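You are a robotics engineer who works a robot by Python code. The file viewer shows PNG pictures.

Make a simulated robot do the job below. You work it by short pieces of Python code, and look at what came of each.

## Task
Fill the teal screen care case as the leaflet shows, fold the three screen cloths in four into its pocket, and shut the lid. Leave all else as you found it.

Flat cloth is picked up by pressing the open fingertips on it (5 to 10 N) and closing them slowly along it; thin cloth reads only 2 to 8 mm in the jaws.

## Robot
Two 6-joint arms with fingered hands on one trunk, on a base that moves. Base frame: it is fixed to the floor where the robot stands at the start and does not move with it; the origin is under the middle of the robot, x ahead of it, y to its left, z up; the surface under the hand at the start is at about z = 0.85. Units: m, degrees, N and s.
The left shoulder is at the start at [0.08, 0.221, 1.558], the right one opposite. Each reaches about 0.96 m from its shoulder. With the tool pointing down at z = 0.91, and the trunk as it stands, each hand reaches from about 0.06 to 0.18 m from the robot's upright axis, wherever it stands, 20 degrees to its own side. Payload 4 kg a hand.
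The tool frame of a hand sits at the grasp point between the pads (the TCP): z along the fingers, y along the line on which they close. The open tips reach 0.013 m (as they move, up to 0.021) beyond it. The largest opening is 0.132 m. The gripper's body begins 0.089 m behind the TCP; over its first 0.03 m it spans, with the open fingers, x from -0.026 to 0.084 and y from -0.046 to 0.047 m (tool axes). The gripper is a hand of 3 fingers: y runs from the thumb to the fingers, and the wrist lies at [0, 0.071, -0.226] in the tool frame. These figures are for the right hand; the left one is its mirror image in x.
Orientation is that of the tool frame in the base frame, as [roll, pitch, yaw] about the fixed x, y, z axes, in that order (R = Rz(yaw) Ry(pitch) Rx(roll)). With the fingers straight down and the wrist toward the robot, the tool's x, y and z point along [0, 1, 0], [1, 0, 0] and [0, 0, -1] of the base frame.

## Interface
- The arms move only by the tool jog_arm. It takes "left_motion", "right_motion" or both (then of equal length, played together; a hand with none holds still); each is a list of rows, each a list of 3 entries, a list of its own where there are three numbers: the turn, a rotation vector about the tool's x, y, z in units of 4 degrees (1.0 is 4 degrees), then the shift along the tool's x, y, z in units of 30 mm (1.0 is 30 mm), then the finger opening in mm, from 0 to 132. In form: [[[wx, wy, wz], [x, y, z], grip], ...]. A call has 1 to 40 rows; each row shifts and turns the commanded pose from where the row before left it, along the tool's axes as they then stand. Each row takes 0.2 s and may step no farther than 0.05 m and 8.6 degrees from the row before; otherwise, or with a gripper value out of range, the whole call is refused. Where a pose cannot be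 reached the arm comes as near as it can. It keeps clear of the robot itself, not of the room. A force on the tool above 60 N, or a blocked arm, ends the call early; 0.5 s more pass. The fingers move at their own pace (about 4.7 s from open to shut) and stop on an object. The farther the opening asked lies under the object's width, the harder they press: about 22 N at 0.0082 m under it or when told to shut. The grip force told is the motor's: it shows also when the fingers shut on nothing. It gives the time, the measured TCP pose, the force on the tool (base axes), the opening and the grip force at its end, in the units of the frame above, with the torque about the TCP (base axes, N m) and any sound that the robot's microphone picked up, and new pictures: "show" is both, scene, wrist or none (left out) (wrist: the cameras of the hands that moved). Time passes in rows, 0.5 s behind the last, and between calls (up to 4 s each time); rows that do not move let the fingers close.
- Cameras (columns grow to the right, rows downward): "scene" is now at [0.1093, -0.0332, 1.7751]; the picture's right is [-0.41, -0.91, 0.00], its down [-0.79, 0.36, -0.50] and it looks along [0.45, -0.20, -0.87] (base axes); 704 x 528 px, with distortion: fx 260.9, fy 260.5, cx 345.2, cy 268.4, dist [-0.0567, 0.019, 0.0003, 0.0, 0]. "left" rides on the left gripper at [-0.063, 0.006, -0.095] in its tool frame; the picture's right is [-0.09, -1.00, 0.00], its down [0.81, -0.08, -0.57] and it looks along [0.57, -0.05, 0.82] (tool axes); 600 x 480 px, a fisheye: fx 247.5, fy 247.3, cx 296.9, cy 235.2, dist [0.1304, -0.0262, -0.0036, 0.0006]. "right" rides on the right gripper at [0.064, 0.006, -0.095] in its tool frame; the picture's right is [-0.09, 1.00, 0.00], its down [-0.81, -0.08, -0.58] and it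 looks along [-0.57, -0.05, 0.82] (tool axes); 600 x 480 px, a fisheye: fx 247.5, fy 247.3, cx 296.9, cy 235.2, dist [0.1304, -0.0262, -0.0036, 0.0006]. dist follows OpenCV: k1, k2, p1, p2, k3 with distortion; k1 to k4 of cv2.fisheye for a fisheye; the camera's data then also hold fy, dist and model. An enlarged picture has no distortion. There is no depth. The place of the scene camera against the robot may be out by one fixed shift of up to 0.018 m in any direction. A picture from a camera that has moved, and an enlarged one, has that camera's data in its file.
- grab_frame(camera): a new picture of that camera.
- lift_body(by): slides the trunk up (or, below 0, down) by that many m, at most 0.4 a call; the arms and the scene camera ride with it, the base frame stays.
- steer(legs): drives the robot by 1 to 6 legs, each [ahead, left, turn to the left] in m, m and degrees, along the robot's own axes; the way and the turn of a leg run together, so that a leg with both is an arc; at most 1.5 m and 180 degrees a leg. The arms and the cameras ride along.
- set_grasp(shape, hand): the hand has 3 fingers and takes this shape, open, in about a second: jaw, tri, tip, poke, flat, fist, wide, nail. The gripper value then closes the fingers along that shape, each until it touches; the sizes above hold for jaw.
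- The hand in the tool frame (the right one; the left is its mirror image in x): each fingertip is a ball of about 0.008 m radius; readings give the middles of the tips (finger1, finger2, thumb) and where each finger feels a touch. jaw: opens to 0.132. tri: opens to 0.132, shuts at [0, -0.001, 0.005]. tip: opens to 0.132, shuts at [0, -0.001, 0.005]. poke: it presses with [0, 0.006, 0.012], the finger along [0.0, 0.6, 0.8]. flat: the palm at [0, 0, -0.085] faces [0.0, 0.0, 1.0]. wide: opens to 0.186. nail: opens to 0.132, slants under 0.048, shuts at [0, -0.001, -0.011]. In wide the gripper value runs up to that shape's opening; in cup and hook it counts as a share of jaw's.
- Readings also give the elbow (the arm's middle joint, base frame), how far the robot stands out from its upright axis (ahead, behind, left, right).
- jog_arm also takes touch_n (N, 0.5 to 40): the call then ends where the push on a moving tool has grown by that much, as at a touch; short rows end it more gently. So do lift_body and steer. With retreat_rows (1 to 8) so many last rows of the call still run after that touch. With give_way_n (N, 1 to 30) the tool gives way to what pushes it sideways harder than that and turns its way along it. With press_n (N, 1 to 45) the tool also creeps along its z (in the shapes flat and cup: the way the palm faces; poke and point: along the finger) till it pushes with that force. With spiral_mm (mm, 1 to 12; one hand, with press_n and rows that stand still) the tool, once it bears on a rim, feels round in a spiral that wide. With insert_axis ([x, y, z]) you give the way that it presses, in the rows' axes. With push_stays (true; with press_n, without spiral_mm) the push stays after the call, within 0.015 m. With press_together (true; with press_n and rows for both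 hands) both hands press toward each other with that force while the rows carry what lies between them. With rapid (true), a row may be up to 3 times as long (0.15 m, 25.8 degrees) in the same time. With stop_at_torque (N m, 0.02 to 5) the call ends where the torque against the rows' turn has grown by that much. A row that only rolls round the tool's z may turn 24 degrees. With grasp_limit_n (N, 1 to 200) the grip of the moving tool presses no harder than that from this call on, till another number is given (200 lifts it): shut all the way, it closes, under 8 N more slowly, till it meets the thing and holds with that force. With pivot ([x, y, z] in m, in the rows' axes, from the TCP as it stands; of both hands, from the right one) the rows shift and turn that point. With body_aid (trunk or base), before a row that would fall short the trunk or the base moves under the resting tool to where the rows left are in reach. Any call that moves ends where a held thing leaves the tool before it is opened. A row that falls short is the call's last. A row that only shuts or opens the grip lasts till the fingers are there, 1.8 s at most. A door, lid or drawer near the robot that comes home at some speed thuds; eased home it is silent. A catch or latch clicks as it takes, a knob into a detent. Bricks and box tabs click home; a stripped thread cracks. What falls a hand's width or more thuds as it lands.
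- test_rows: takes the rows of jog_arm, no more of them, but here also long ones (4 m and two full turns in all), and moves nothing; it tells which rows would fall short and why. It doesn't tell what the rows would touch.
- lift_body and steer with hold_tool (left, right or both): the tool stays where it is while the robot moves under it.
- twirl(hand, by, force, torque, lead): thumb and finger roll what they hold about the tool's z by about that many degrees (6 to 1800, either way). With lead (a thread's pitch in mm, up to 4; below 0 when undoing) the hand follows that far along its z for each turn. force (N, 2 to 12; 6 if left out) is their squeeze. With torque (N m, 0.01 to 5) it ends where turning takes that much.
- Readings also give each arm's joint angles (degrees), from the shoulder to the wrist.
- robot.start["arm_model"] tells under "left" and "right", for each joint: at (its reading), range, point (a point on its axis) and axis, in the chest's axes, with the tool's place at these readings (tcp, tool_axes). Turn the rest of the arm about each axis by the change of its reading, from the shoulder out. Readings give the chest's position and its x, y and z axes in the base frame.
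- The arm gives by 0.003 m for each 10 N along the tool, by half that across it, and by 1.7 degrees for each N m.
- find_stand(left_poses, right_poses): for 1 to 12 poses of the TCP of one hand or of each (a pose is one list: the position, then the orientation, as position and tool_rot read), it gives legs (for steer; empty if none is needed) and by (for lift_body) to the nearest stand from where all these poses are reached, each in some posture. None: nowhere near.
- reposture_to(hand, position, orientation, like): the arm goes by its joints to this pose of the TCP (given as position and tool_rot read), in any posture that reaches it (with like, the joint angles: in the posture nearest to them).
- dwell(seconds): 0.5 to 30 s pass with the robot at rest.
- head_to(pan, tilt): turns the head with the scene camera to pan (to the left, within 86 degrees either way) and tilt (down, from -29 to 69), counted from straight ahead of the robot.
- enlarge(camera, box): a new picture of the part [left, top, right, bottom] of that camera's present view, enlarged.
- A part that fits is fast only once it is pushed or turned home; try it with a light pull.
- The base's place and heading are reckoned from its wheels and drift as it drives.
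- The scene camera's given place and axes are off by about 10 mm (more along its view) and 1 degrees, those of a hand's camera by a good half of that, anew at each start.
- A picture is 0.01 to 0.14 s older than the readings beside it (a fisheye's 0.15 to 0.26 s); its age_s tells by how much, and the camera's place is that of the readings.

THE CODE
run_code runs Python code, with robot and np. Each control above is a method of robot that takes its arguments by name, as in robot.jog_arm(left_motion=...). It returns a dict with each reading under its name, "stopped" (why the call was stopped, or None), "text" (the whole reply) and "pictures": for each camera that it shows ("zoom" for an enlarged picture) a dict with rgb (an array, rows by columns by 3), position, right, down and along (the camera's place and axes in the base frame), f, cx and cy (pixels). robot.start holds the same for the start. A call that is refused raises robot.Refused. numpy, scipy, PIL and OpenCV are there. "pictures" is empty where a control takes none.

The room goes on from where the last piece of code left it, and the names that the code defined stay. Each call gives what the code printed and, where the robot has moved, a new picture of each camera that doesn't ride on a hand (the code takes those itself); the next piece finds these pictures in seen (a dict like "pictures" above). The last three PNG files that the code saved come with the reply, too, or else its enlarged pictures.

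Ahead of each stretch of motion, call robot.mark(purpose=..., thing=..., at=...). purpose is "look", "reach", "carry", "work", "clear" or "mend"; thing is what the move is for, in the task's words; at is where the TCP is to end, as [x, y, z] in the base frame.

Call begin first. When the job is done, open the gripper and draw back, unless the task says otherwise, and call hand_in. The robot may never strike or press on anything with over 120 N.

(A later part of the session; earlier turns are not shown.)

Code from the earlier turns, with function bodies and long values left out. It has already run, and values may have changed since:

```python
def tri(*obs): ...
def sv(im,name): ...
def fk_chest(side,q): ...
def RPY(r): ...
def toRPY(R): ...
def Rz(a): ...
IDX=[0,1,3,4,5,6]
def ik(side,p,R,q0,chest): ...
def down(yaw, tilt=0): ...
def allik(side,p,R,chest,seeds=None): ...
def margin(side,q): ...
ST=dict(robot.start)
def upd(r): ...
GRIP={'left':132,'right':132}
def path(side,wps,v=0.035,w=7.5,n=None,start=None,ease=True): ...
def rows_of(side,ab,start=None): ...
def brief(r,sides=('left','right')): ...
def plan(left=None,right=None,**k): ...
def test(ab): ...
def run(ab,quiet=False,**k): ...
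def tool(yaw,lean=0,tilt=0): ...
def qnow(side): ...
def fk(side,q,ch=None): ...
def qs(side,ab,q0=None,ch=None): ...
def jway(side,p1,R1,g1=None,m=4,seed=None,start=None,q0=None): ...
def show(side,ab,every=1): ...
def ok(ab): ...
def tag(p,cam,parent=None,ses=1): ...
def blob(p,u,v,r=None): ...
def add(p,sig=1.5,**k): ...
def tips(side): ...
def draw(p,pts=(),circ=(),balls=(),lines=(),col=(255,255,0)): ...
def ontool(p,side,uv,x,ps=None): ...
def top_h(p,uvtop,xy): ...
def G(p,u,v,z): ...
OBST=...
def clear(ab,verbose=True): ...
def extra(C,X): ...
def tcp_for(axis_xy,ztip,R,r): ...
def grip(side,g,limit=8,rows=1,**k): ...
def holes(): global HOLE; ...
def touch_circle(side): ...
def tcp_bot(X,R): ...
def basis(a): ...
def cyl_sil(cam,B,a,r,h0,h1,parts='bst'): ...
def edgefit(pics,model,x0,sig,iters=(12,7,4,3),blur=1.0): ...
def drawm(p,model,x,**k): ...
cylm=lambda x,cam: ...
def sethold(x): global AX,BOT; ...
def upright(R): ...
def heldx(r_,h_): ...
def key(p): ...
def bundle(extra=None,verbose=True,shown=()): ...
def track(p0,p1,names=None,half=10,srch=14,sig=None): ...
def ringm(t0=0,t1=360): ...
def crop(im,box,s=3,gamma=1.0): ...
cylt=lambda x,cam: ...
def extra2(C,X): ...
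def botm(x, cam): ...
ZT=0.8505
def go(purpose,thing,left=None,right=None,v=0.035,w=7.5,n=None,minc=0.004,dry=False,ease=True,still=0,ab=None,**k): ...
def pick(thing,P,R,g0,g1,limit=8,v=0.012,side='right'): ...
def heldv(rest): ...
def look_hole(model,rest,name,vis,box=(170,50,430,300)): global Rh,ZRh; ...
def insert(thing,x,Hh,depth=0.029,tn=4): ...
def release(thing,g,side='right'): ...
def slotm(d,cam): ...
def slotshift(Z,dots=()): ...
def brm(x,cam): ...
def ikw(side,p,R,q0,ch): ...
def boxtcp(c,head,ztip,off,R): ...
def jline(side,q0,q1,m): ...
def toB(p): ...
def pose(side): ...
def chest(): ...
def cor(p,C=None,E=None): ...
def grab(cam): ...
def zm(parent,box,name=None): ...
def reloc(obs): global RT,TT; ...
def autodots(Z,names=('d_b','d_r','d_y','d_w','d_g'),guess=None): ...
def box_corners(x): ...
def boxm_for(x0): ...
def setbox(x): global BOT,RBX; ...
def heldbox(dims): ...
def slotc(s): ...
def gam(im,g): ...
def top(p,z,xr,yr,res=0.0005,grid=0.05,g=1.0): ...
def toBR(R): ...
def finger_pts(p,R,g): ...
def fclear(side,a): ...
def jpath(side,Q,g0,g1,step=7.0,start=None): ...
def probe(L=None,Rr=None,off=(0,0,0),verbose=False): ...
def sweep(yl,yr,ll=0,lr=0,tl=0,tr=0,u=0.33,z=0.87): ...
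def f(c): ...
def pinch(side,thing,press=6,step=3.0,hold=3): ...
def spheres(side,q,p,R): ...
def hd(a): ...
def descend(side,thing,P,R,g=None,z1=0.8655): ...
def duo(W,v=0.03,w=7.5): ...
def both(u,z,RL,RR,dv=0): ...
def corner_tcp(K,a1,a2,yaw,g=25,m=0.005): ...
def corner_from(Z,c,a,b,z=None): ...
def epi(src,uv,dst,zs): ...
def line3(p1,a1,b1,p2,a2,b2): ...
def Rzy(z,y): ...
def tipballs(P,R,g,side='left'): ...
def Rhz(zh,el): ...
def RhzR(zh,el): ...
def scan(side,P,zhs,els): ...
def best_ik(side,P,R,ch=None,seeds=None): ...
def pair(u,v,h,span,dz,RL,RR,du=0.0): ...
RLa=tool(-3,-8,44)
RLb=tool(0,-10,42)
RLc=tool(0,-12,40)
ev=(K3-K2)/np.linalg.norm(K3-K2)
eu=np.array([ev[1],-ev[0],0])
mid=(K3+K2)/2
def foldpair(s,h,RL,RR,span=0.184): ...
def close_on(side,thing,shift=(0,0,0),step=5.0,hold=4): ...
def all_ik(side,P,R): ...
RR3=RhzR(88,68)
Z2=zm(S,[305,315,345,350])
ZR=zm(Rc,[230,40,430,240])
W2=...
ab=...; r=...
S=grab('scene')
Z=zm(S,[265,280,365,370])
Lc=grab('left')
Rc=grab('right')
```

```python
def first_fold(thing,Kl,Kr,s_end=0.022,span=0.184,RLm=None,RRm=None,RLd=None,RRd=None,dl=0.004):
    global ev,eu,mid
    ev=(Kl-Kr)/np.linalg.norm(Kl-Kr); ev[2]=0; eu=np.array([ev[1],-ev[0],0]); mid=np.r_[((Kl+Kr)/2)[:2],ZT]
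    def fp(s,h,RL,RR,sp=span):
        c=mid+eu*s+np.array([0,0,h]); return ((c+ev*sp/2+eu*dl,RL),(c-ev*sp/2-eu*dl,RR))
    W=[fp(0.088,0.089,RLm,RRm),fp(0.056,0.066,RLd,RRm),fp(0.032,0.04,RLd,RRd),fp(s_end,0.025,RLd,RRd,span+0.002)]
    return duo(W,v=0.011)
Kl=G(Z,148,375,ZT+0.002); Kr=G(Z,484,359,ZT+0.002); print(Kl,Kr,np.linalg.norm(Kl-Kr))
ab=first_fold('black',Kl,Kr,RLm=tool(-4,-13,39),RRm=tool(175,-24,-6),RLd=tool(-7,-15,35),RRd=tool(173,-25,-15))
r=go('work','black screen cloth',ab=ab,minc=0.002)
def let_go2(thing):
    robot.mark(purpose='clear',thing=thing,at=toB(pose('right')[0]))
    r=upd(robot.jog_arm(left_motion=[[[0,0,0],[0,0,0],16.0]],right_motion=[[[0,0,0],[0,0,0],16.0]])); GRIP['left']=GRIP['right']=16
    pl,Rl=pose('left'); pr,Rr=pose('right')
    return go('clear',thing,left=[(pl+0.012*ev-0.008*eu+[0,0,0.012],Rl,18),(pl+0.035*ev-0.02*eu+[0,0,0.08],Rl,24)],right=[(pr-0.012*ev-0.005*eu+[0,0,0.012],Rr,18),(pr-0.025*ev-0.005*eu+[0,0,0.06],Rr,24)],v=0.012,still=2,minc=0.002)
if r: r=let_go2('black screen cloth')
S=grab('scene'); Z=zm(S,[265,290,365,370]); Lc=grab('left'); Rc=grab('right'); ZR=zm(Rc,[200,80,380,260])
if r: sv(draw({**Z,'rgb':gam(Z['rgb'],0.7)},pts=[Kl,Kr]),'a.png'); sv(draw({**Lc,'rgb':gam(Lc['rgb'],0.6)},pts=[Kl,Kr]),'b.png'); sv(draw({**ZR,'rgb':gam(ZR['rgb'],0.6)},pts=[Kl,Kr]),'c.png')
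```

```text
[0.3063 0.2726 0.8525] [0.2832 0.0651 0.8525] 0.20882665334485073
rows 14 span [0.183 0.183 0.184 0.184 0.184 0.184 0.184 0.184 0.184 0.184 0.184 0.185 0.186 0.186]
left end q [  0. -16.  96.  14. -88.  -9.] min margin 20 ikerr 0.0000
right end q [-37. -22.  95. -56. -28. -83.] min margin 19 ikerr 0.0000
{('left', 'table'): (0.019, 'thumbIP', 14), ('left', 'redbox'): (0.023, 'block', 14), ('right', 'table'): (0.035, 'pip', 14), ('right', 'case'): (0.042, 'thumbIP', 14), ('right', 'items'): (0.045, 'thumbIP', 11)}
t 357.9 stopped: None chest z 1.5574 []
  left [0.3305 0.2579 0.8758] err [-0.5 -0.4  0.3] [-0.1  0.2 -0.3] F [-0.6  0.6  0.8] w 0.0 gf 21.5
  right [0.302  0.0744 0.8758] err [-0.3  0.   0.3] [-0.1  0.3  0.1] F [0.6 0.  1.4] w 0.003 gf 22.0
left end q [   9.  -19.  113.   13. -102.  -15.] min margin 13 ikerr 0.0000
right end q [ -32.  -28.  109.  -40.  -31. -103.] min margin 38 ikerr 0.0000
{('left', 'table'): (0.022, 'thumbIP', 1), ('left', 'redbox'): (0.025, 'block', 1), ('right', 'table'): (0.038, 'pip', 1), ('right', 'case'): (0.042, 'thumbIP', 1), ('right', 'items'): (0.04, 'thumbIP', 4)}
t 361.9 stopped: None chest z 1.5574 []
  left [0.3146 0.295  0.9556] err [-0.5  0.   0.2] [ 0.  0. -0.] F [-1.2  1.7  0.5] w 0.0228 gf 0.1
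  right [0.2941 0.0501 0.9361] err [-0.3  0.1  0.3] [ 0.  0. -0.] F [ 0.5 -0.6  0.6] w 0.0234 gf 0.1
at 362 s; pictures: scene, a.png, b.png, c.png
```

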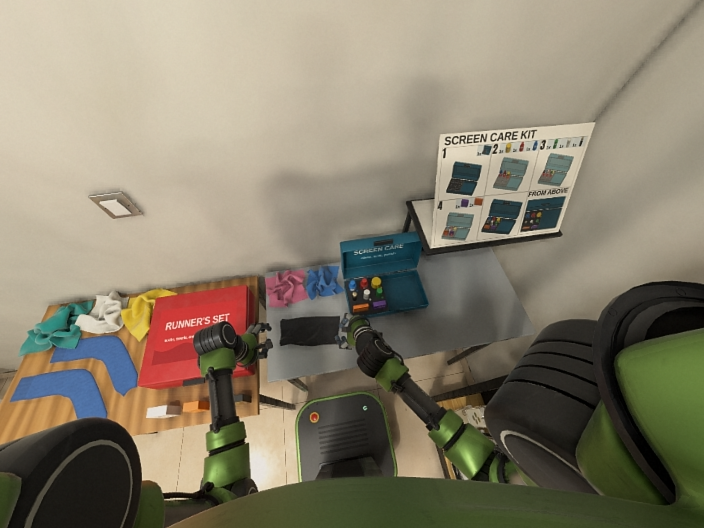

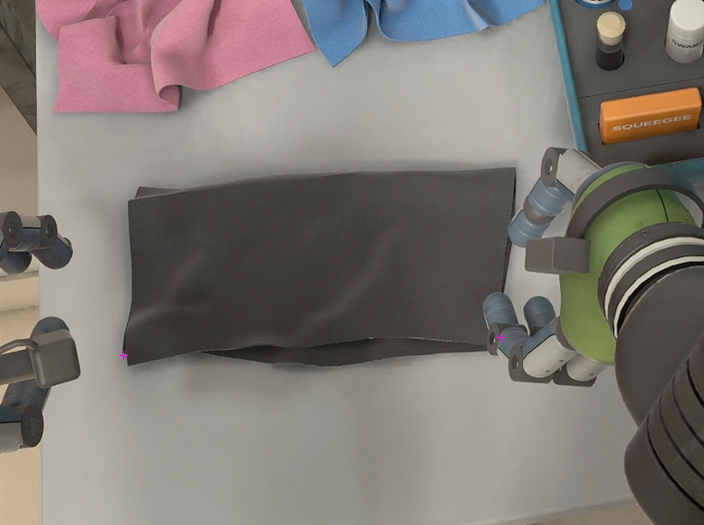

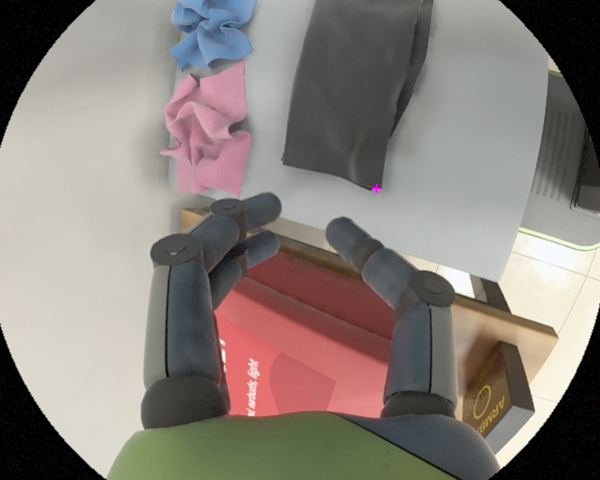

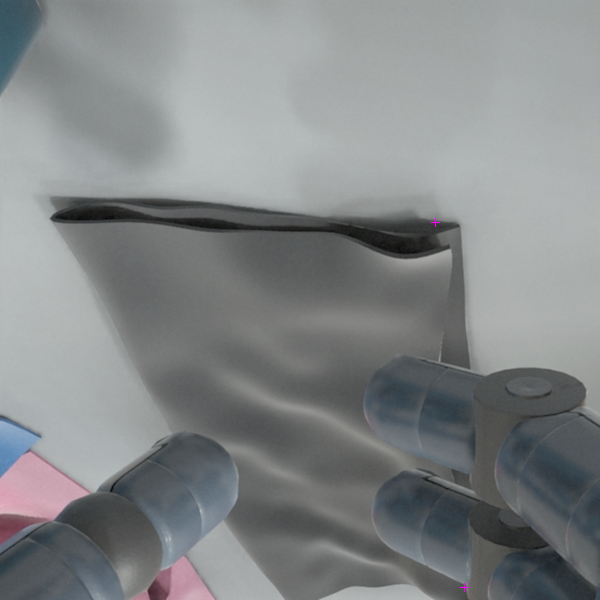

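```python
fl,fr,nl=[G(Z,*x,ZT+0.004) for x in ((132,194),(516,168),(127,363))]
nr=G(ZR,455,235,ZT+0.005); print(fl,fr,nl,nr,G(ZR,52,218,ZT+0.004))
def end_pinch(fl,fr,nl,nr,inset=0.031):
    e=(fl+nl-fr-nr); e[2]=0; L=np.linalg.norm(e)/2; e/=2*L; d=fr-nr; ye=np.degrees(np.arctan2(d[1],d[0]))+90; ys=np.degrees(np.arctan2(e[1],e[0]))
    print('length %.3f width %.3f / %.3f heading %.1f end normal %.1f'%(L,np.linalg.norm(fr-nr),np.linalg.norm(fl-nl),ys,ye))
    return (fr+nr)/2+e*inset,(ys+ye)/2
PE,ye=end_pinch(fl,fr,nl,nr); print(PE,ye,all_ik('right',np.r_[PE[:2],0.8645],tool(ye)),all_ik('right',np.r_[PE[:2],0.8645],tool(ye+6)))
Zc=zm(S,[370,260,440,325])
pk=[[0.357,-0.142,0.856],[0.503,-0.142,0.856],[0.503,-0.288,0.856],[0.357,-0.288,0.856],[0.357,-0.142,0.856]]
rim=[[0.35,-0.10,0.892],[0.35,-0.293,0.892],[0.51,-0.293,0.892],[0.51,-0.10,0.892]]
sv(draw({**Zc,'rgb':gam(Zc['rgb'],0.7)},lines=[pk,rim]),'a.png')
```

```text
[0.3983 0.264  0.8545] [0.3788 0.0417 0.8545] [0.3013 0.27   0.8545] [0.2785 0.0673 0.8555] [0.3821 0.0461 0.8545]
length 0.214 width 0.103 / 0.097 heading 84.3 end normal 75.7
[0.3317 0.0853 0.855 ] 79.99871698058085 [[-38, 12, 66, -27, -108, -43], [-38, 12, 66, 153, 108, 137]] [[-39, 11, 68, -29, -106, -48], [-39, 11, 68, 151, 106, 132]]
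Traceback (most recent call last):
  File "code201", line 11, in <module>
    sv(draw({**Zc,'rgb':gam(Zc['rgb'],0.7)},lines=[pk,rim]),'a.png')
       ~~~~^^^^^^^^^^^^^^^^^^^^^^^^^^^^^^^^^^^^^^^^^^^^^^^^
  File "code21", line 5, in draw
    q=cor(p); im=np.ascontiguousarray(p['rgb']).copy()
  File "code63", line 7, in cor
    C=C or CAL; E=PE if E is None else E; c=C[p['cam']]+E.get(key(p),0); Rp=p['Rp']
                                                        ^^^^^
AttributeError: 'numpy.ndarray' object has no attribute 'get'
at 362 s; pictures: 848_zoom.png
```

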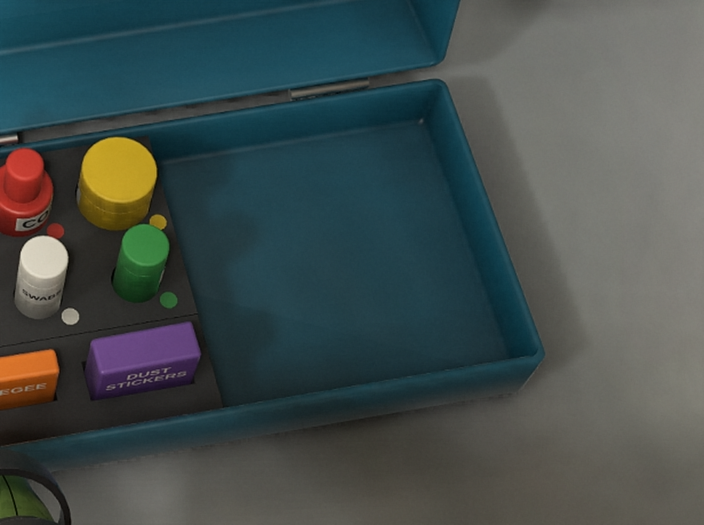

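```python
PEND=PE.copy(); PE={}
sv(draw({**Zc,'rgb':gam(Zc['rgb'],0.7)},lines=[pk,rim]),'a.png')
print([G(Zc,*x,0.892).round(3).tolist() for x in ((443,80),(543,353),(222,410))],[G(Zc,*x,0.856).round(3).tolist() for x in ((423,121),(162,162))],G(Zc,192,290,0.885).round(3))
VP=-0.215
def pocket_path(dz=0.0,Lh=0.178,v=VP):
    z0=0.856+dz
    A=[([0.33,v,max(0.905,z0+0.02)+Lh],tool(0,-3,50)),([0.372,v,z0+Lh+0.022],tool(0,-3,50)),([0.405,v,z0+Lh-0.008],tool(0,-3,50)),([0.445,v,z0+Lh-0.048],tool(0,-3,52)),([0.476,v,z0+0.08],tool(0,-3,53))]
    B=[([0.452,v,z0+0.072],tool(0,-3,46)),([0.42,v,0.905+dz*0.3],tool(0,-4,36))]
    return A,B
A,B=pocket_path()
q=np.array(qnow('right'),float); q[IDX]=[14,0,110,0,-100,-14]
for P,R in A+B:
    q,e=ik('right',np.array(P),R,q,chest()); Sx=spheres('right',q,np.array(P),R)
    ds={o:min((round(float(np.linalg.norm(np.maximum(np.maximum(np.array(lo)-c,c-np.array(hi)),0))-r),3),n) for n,c,r in Sx) for o,(lo,hi) in OBST.items()}
    print(P,np.round(q[IDX]),round(e,4),{o:d for o,d in ds.items() if d[0]<0.04})
```

```text
[[0.508, -0.289, 0.892], [0.359, -0.291, 0.892], [0.355, -0.137, 0.892]] [[0.505, -0.286, 0.856], [0.503, -0.148, 0.856]] [ 0.419 -0.139  0.885]
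[0.33, -0.215, 1.083] [  23.  -23.  134.    1. -100.  -23.] 0.0 {}
[0.372, -0.215, 1.056] [ 20. -18. 125.   0. -97. -20.] 0.0 {'shelf': (0.028, 'pip')}
[0.405, -0.215, 1.026] [ 17. -14. 117.   0. -93. -18.] 0.0 {'shelf': (0.027, 'fB')}
[0.445, -0.215, 0.986] [ 16.  -9. 105.   0. -84. -16.] 0.0 {}
[0.476, -0.215, 0.9359999999999999] [ 15.  -4.  92.   0. -74. -15.] 0.0 {'shelf': (0.016, 'wrist'), 'case': (0.017, 'thumbIP')}
[0.452, -0.215, 0.9279999999999999] [ 14.  -4.  93.  -1. -82. -14.] 0.0 {'shelf': (0.016, 'wrist'), 'case': (0.017, 'thumbIP')}
[0.42, -0.215, 0.905] [ 13.  -4.  91.  -5. -91. -13.] 0.0 {'shelf': (0.012, 'wrist'), 'case': (0.006, 'thumbIP'), 'items': (0.038, 'cam')}
at 362 s; pictures: a.png
```

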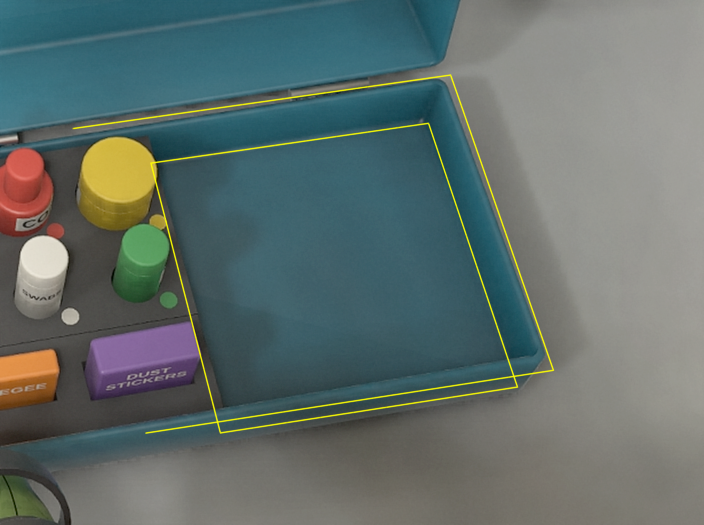

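```python
RM=tool(82); PEND[2]=0.895
sd=np.array(qnow('right'),float); sd[IDX]=[-38,12,66,-27,-108,-45]
Wr=jway('right',PEND,RM,38,m=4,seed=sd); Wr=[(np.r_[w[0][:2],max(w[0][2],0.92) if i<3 else w[0][2]],w[1],w[2]) for i,w in enumerate(Wr)]
print([w[0].round(3).tolist() for w in Wr])
pl,Rl=pose('left')
r=go('reach','black screen cloth',right=Wr+[(np.r_[PEND[:2],0.874],RM,39)],left=[(pl,Rl,24)],v=0.02,still=3)
Rc=grab('right'); ZR=zm(Rc,[130,60,450,340])
if r: sv(draw({**ZR,'rgb':gam(ZR['rgb'],0.6)},pts=[np.r_[PEND[:2],ZT+0.003],fr,nr]+[np.r_[t[:2],ZT+0.003] for t in tips('right')]),'a.png')
```

```text
[[0.314, 0.057, 0.92], [0.327, 0.066, 0.92], [0.334, 0.076, 0.92], [0.332, 0.085, 0.895]]
left end q [   9.  -19.  113.   13. -102.  -15.] min margin 13 ikerr 0.0000
right end q [ -39.   11.   69.  -28. -109.  -46.] min margin 3 ikerr 0.0000
{('left', 'redbox'): (0.042, 'thumbIP', 1), ('right', 'case'): (0.034, 'thumbIP', 15), ('right', 'items'): (0.022, 'thumbIP', 7)}
t 365.9 stopped: None chest z 1.5574 []
  left [0.3151 0.2956 0.9552] err [ 0.5  0.6 -0.4] [-0.1  0.   0.1] F [-1.   1.7  0.6] w 0.0228 gf 0.2
  right [0.3317 0.0854 0.874 ] err [-0.  0.  0.] [ 0.1 -0.  -0.1] F [ 0.4 -0.9  0. ] w 0.0366 gf 0.0
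at 366 s; pictures: scene, a.png
```

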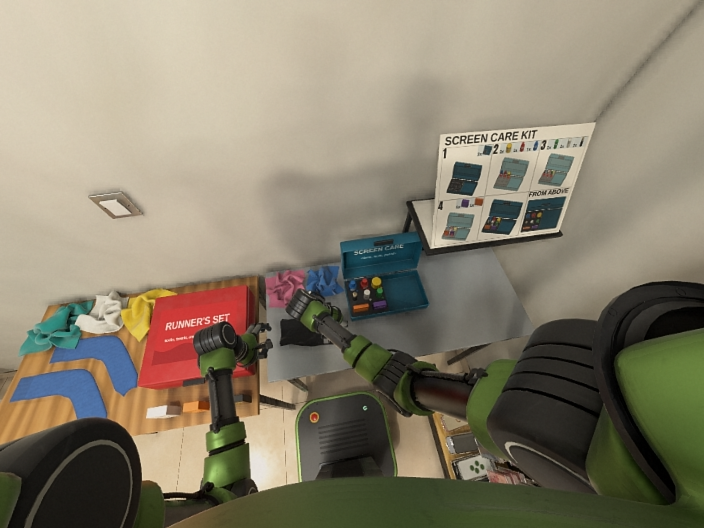

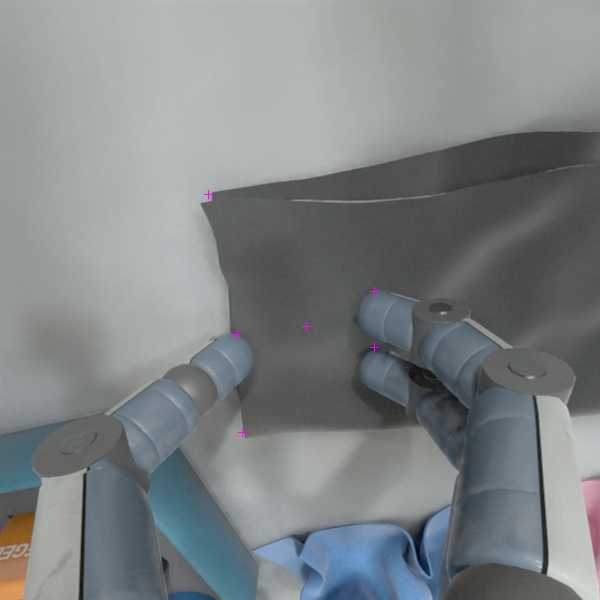

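```python
P0=np.r_[PEND[:2]+0.003*hd(82)[:2],0.8665]
r=go('reach','black screen cloth',right=[(P0,RM,39)],v=0.004)
r=pinch('right','black screen cloth')
p,R=pose('right')
r=go('carry','black screen cloth',right=[(p+[0.001,0.003,0.025],tool(82,0,5),0),(p+[0.003,0.015,0.065],tool(80,0,15),0)],v=0.01,still=2)
Rc=grab('right'); Lc=grab('left'); ZR=zm(Rc,[130,60,450,340]); ZL=zm(Lc,[230,0,470,200])
if r: sv(gam(ZR['rgb'],0.55),'a.png'); sv(gam(ZL['rgb'],0.55),'b.png')
```

```text
right end q [ -39.   11.   67.  -27. -108.  -45.] min margin 6 ikerr 0.0000
{('right', 'table'): (0.047, 'thumbIP', 3), ('right', 'case'): (0.032, 'thumbIP', 3), ('right', 'items'): (0.045, 'thumbIP', 1)}
t 367.5 stopped: None chest z 1.5574 []
  right [0.3327 0.0877 0.8663] err [ 0.6 -0.5 -0.2] [ 0.1 -0.  -0.1] F [ 0.2 -0.9  0.7] w 0.037 gf 0.1
pinch t 372.6 None [0.3327 0.0882 0.8632] w 0.0089 gf 21.9 F [ 0.7 -0.7  5.5] tips [[0.0115, 0.0069, 0.0035], [-0.0118, 0.0076, 0.0029], [0.0, -0.0071, 0.0004]] touch None
right end q [ -34.    4.   88.  -19. -110.  -49.] min margin 5 ikerr 0.0000
{('right', 'table'): (0.047, 'thumbIP', 1), ('right', 'case'): (0.032, 'thumbIP', 1), ('right', 'items'): (0.045, 'thumbIP', 4)}
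t 374.9 stopped: None chest z 1.5575 []
  right [0.335  0.1031 0.9263] err [-0.7 -0.1 -1.9] [-0.1 -0.1 -0. ] F [ 0.1 -1.2 -0.8] w 0.0069 gf 22.4
at 375 s; pictures: scene, a.png, b.png
```

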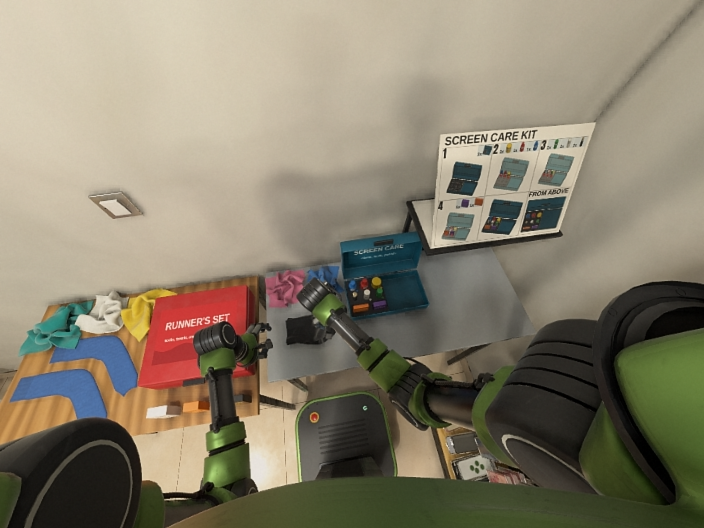

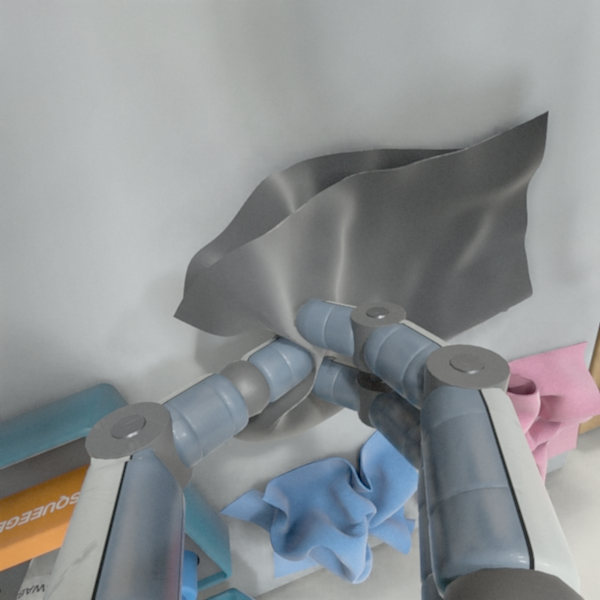

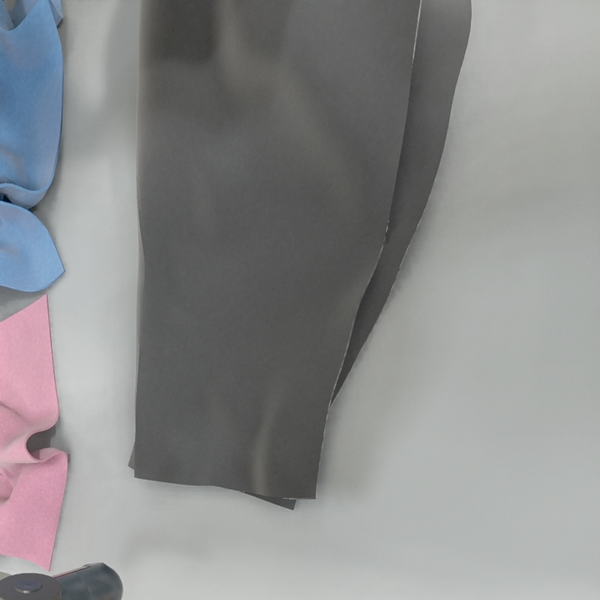

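```python
p,R=pose('right')
r=go('carry','black screen cloth',right=[([0.338,0.125,0.99],tool(72,0,33),0),([0.33,0.115,1.06],tool(55,0,46),0),([0.32,0.07,1.09],tool(40,0,52),0)],v=0.014,still=4)
Rc=grab('right'); Lc=grab('left'); S=grab('scene'); Z=zm(S,[300,290,380,365])
if r: sv(gam(Rc['rgb'],0.55),'a.png'); sv(gam(Lc['rgb'],0.55),'b.png'); sv(gam(Z['rgb'],0.6),'c.png')
```

```text
right end q [ -25.  -20.  132.    3. -100.  -14.] min margin 6 ikerr 0.0000
{}
t 379.0 stopped: None chest z 1.5574 []
  right [0.3202 0.0692 1.0896] err [ 0.2 -0.8 -0.4] [0.  0.1 0.3] F [ 0.1 -0.3  0.1] w 0.0066 gf 22.2
at 379 s; pictures: scene, a.png, b.png, c.png
```

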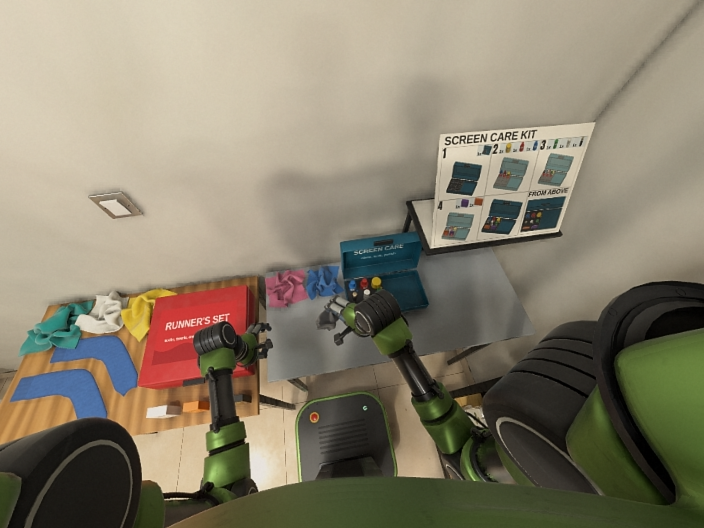

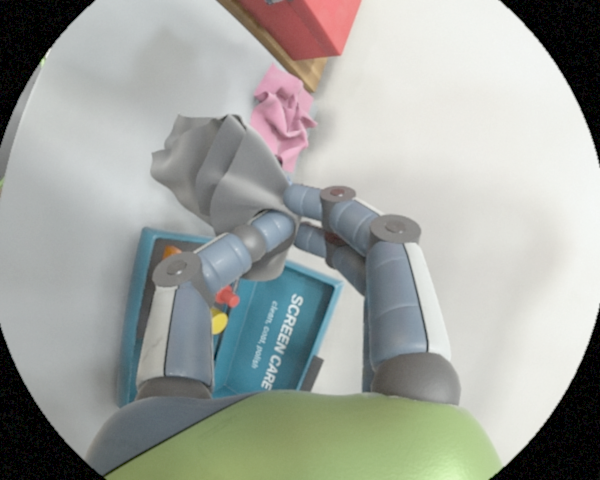

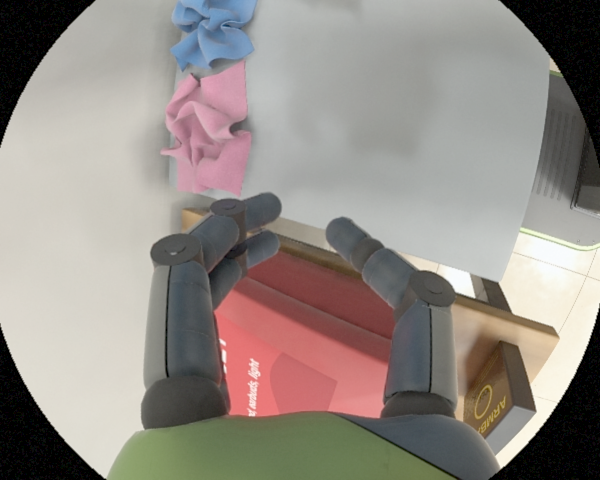

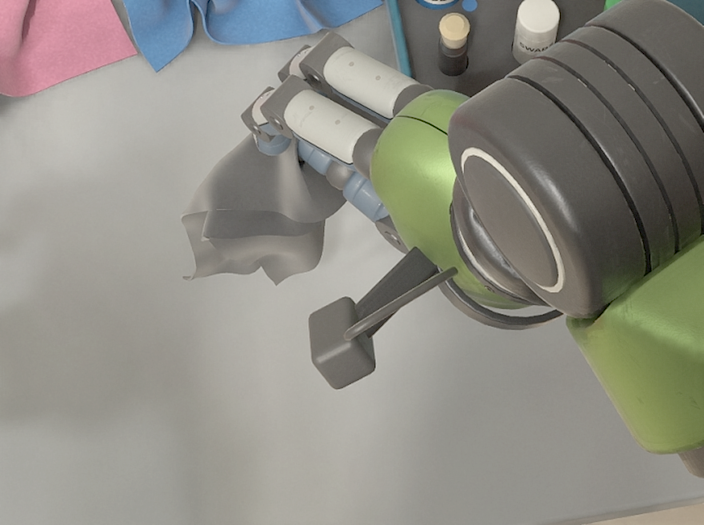

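```python
Rc=grab('right'); S=grab('scene'); Z=zm(S,[312,298,346,334]); ZR=zm(Rc,[130,90,330,290])
sv(gam(ZR['rgb'],0.7),'a.png'); sv(gam(Z['rgb'],0.6),'b.png')
```

```text
at 380 s; pictures: a.png, b.png
```

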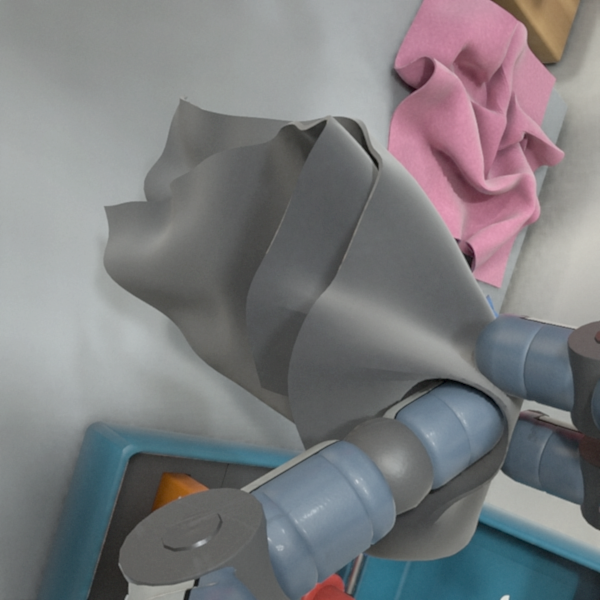

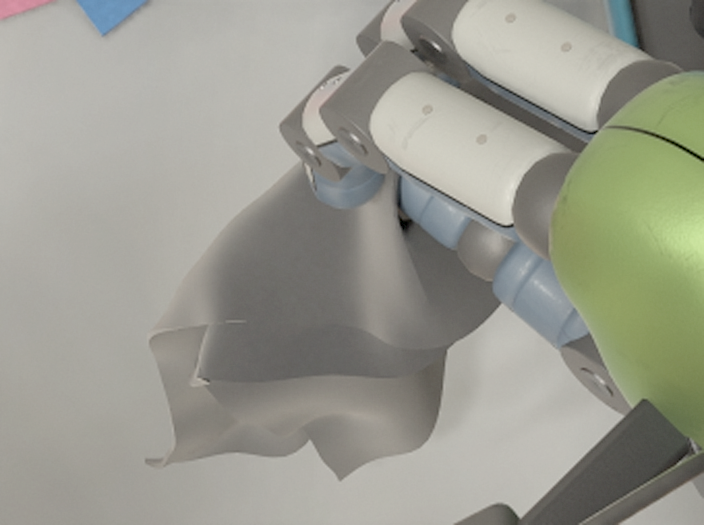

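```python
p,R=pose('right'); print(p)
for n,a,b in (('ridge outer',(150,338),(378,170)),('ridge outer b',(150,338),(350,120)),('ridge inner',(200,381),(328,120)),('bottom1',(148,461),(183,98)),('bottom2',(341,480),(106,207)),('inner corner',(438,368),(262,388)),('outer edge',(390,343),(300,335)),('low right',(430,440),(110,275))):
    X,e=tri((cor(Z),*a),(cor(ZR),*b)); print(n,X,e,(Rz(-40)@(X-p)).round(3))
```

```text
[0.3202 0.0692 1.0896]
ridge outer [0.3116 0.1197 1.0382] [0.0068, 0.0068] [ 0.026  0.044 -0.051]
ridge outer b [0.3122 0.1253 1.0268] [0.0008, 0.0008] [ 0.03   0.048 -0.063]
ridge inner [0.2953 0.1151 1.0439] [0.0007, 0.0007] [ 0.01   0.051 -0.046]
bottom1 [0.318  0.1353 0.9285] [0.0009, 0.0009] [ 0.041  0.052 -0.161]
bottom2 [0.3061 0.0912 0.9286] [0.0008, 0.0008] [ 0.003  0.026 -0.161]
inner corner [0.2774 0.0638 1.0779] [0.0038, 0.0038] [-0.036  0.023 -0.012]
outer edge [0.2894 0.0731 1.0651] [0.003, 0.003] [-0.021  0.023 -0.025]
low right [0.3053 0.0701 0.9485] [0.0, 0.0] [-0.011  0.01  -0.141]
at 380 s; pictures: none, as the robot has not moved
```

```python
VP=-0.213
A,B=pocket_path(Lh=0.168,v=VP)
r=go('carry','black screen cloth',right=[([0.295,-0.03,1.095],tool(20,-2,52),0),([0.29,-0.16,1.085],tool(3,-3,52),0),([0.305,VP,1.07],tool(0,-3,52),0)],v=0.022,still=5)
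Rc=grab('right'); S=grab('scene'); Z=zm(S,[370,265,460,355]); ZR=zm(Rc,[110,70,350,310])
if r: sv(gam(ZR['rgb'],0.7),'a.png'); sv(gam(Z['rgb'],0.6),'b.png')
```

```text
right end q [ 27. -29. 134.   3. -93. -26.] min margin 6 ikerr 0.0000
{}
right hand would fall short: row 12, 13, 14, 15 (row 12: the arm would meet the robot's body; short by 0.009 m and 1.0 degrees; no clear posture reaches the last pose from here; it does with the base 0.0 m ahead and 0.1 to the left; it does with the tool turned by [3.0, 15.0, -1.0] degrees about the base axes; with body_aid the robot looks for a place from which the rows are in reach)
right fingertips at the last pose, as now bent (base frame): [[0.255, -0.262, 1.073], [0.251, -0.286, 1.075], [0.244, -0.272, 1.065]]
NOT RUN 0.094 20
at 380 s; pictures: scene, 878_zoom.png, 879_zoom.png
```

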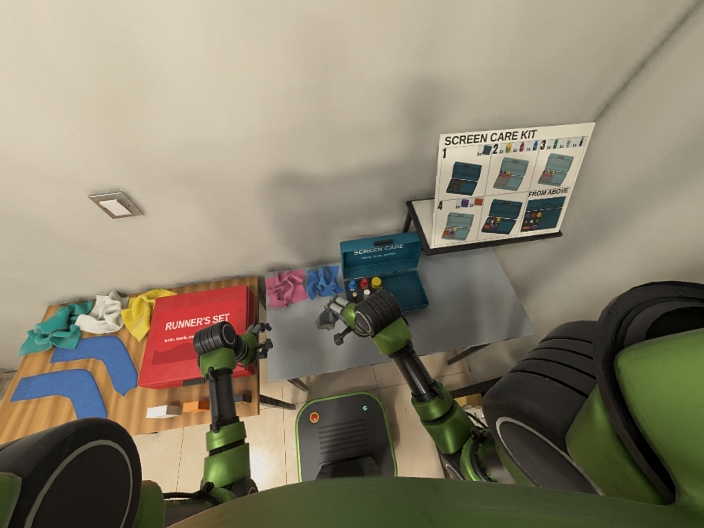

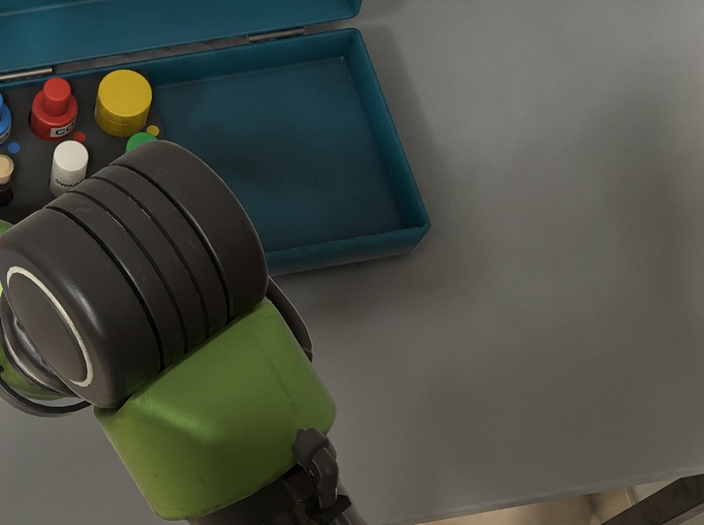

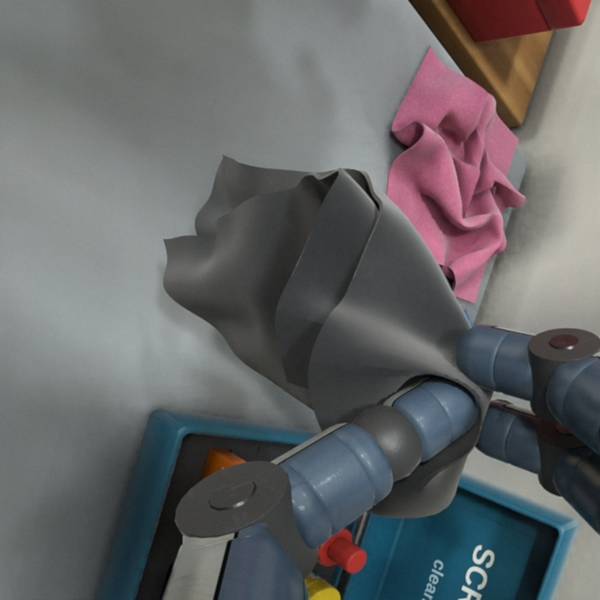

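```python
r=go('carry','black screen cloth',right=[([0.32,-0.03,1.11],tool(20,-2,52),0),([0.325,-0.15,1.10],tool(4,-3,50),0),([0.325,VP,1.078],tool(0,-3,48),0)],v=0.022,still=5)
Rc=grab('right'); S=grab('scene'); Z=zm(S,[370,265,460,355]); ZR=zm(Rc,[110,70,350,310])
if r: sv(gam(ZR['rgb'],0.7),'a.png'); sv(gam(Z['rgb'],0.6),'b.png')
```

```text
right end q [  23.  -23.  133.    0. -102.  -23.] min margin 7 ikerr 0.0000
{}
t 384.1 stopped: None chest z 1.5574 []
  right [ 0.3244 -0.2129  1.078 ] err [-0.6  0.1  0. ] [-0.3 -0.2 -0.3] F [-0.6  0.2  0.5] w 0.0066 gf 22.4
at 384 s; pictures: scene, a.png, b.png
```

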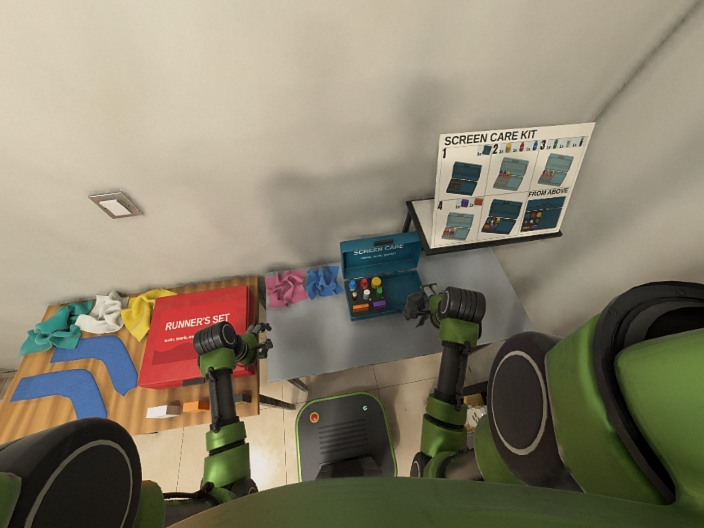

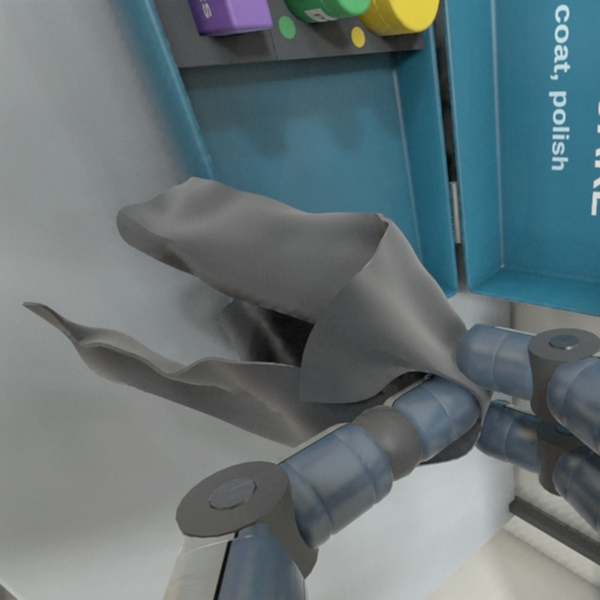

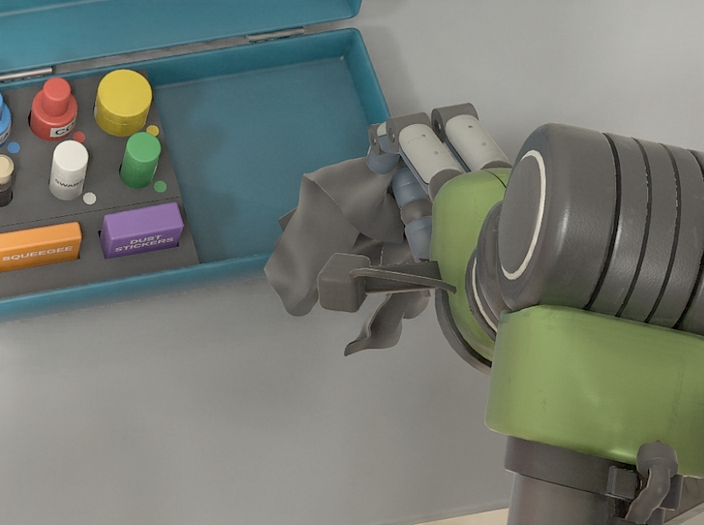

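```python
print('b',tri((cor(Z),345,355),(cor(ZR),25,305)),'a',tri((cor(Z),383,243),(cor(ZR),300,402)),'low',tri((cor(Z),280,221),(cor(ZR),228,305)),tri((cor(Z),295,315),(cor(ZR),120,222)))
for v_ in (0.145,0.05):
  for yaw,t in ((0,60),(15,60),(30,60),(0,50)):
    P=np.array([0.175,v_,0.858]); R=tool(yaw,0,t)
    print(v_,yaw,t,all_ik('right',P,R)[:2],probe(Rr=[([0.30,0.0,1.05],tool(10,0,55)),([0.25,v_,0.95],R),(P,R),(P-0.03*R[:,2],R)])[:110])
print([l for l in ST['text'].split('\n') if 'stands out' in l])
```

```text
b (array([ 0.262 , -0.189 ,  0.9708]), [0.0019, 0.0019]) a (array([ 0.2831, -0.1885,  1.0802]), [0.0024, 0.0024]) low (array([0.11  , 0.0142, 1.5774]), [0.0083, 0.0083]) (array([ 0.3144, -0.1917,  0.885 ]), [0.0016, 0.0016])
0.145 0 60 [[-87, -13, 83, -21, -70, 94], [-87, -13, 83, 159, 70, -86]] ok
0.145 15 60 [[-85, -19, 88, -21, -63, 78], [-85, -19, 88, 159, 63, -102]] ok
0.145 30 60 [[-79, -24, 91, -18, -55, 58], [-79, -24, 91, 162, 55, -122]] ok
0.145 0 50 [[-80, -14, 88, -10, -73, 83]] ok
0.05 0 60 [[-85, -26, 92, -22, -66, 94], [-85, -26, 92, 158, 66, -86]] ok
0.05 15 60 [[-81, -31, 95, -22, -57, 77], [-81, -31, 95, 158, 57, -103]] ok
0.05 30 60 [[-67, -35, 97, -17, -46, 47], [-68, -35, 97, 163, 46, -132]] ok
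0.05 0 50 [[-74, -27, 98, -10, -68, 78], [106, -65, 98, 16, -36, -119]] ok
['stands out: [0.43, 0.29, 0.31, 0.36]']
at 387 s; pictures: scene
```

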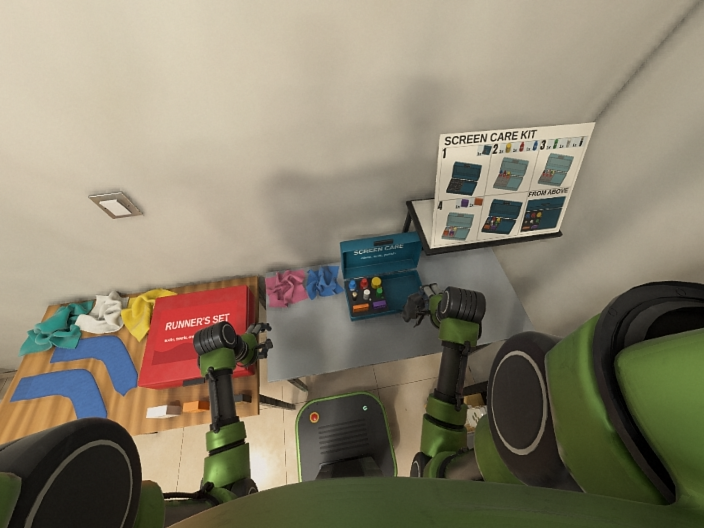

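```python
Wr=[([0.33,-0.17,1.14],tool(5,-3,52),0),([0.335,-0.04,1.155],tool(5,0,58),0),([0.40,0.09,1.13],tool(-5,0,62),0)]
bg=np.array([0.34,0.12,1.02]); RLb_=RhzR(-35,25)
Wl=[(bg-0.09*RLb_[:,2],RLb_,24)]
r=go('mend','black screen cloth',right=Wr,left=Wl,v=0.02,still=6)
Rc=grab('right'); Lc=grab('left'); S=grab('scene'); Z=zm(S,[270,280,360,365])
if r: sv(gam(Rc['rgb'],0.6),'a.png'); sv(gam(Lc['rgb'],0.6),'b.png'); sv(gam(Z['rgb'],0.6),'c.png')
```

```text
left end q [  7. -36. 119.  72. -83.  12.] min margin 11 ikerr 0.0000
right end q [ -43.   -6.  122.  -17. -101.   43.] min margin 2 ikerr 0.0000
{('left', 'redbox'): (0.047, 'thumbIP', 1)}
t 392.4 stopped: None chest z 1.5574 []
  left [0.2724 0.1677 1.0572] err [-0.8  0.9 -0.8] [ 0.2 -0.  -0.2] F [-1.5  1.5  0.7] w 0.0228 gf 0.0
  right [0.399  0.0906 1.1315] err [-1.   0.6  1.5] [0.4 0.1 0.3] F [-0.1 -1.1  1.2] w 0.0066 gf 22.0
at 393 s; pictures: scene, a.png, b.png, c.png
```

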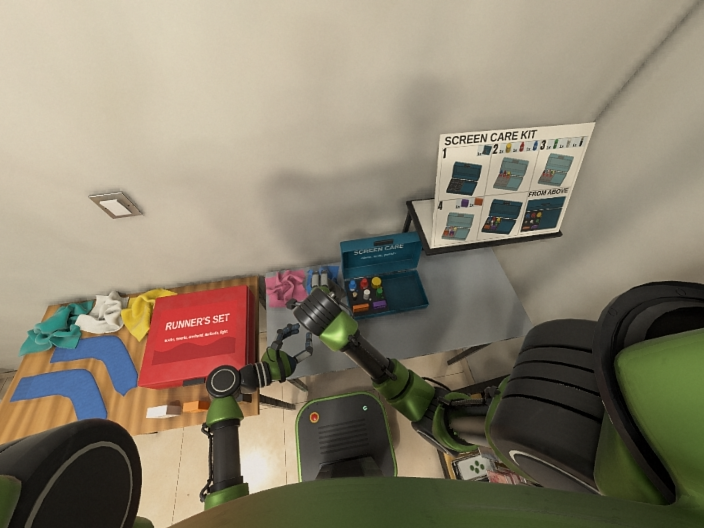

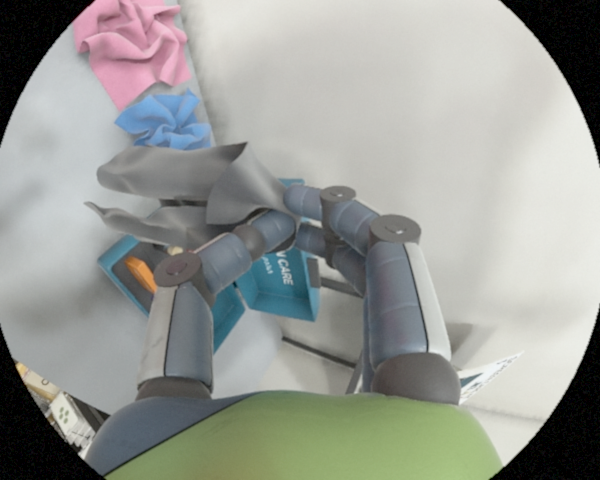

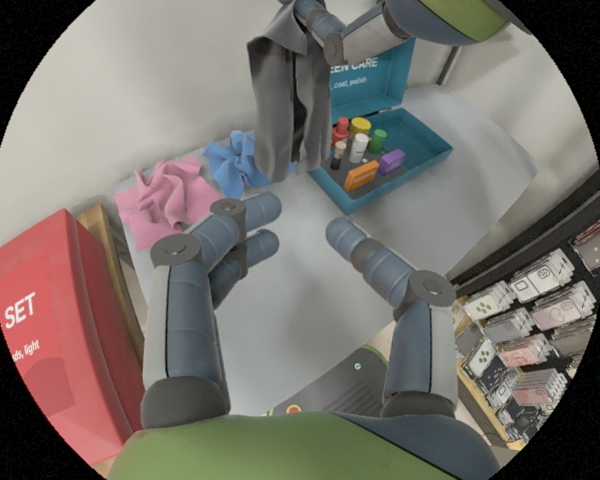

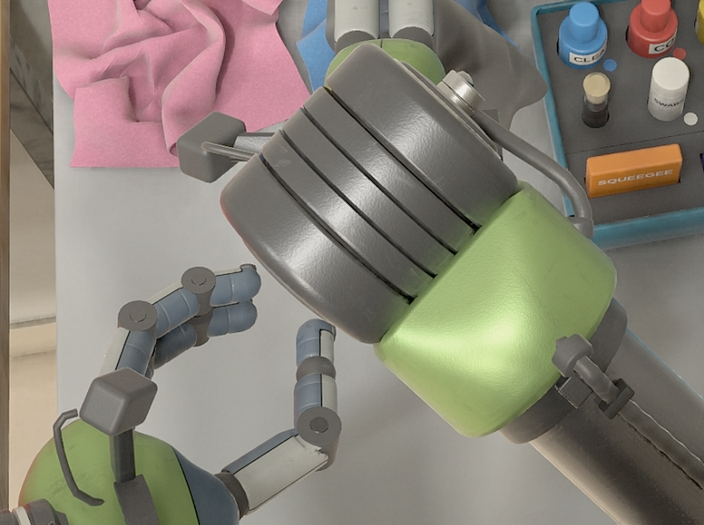

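```python
Rc=grab('right'); Lc=grab('left')
ZL=zm(Lc,[195,0,385,190]); ZR=zm(Rc,[70,100,290,300])
sv(gam(ZL['rgb'],0.6),'a.png'); sv(gam(ZR['rgb'],0.7),'b.png')
print(cor(ZL)['position'],cor(ZR)['position'])
```

```text
[0.2252 0.2126 1.1663] [0.3136 0.1643 1.1902]
at 394 s; pictures: a.png, b.png
```

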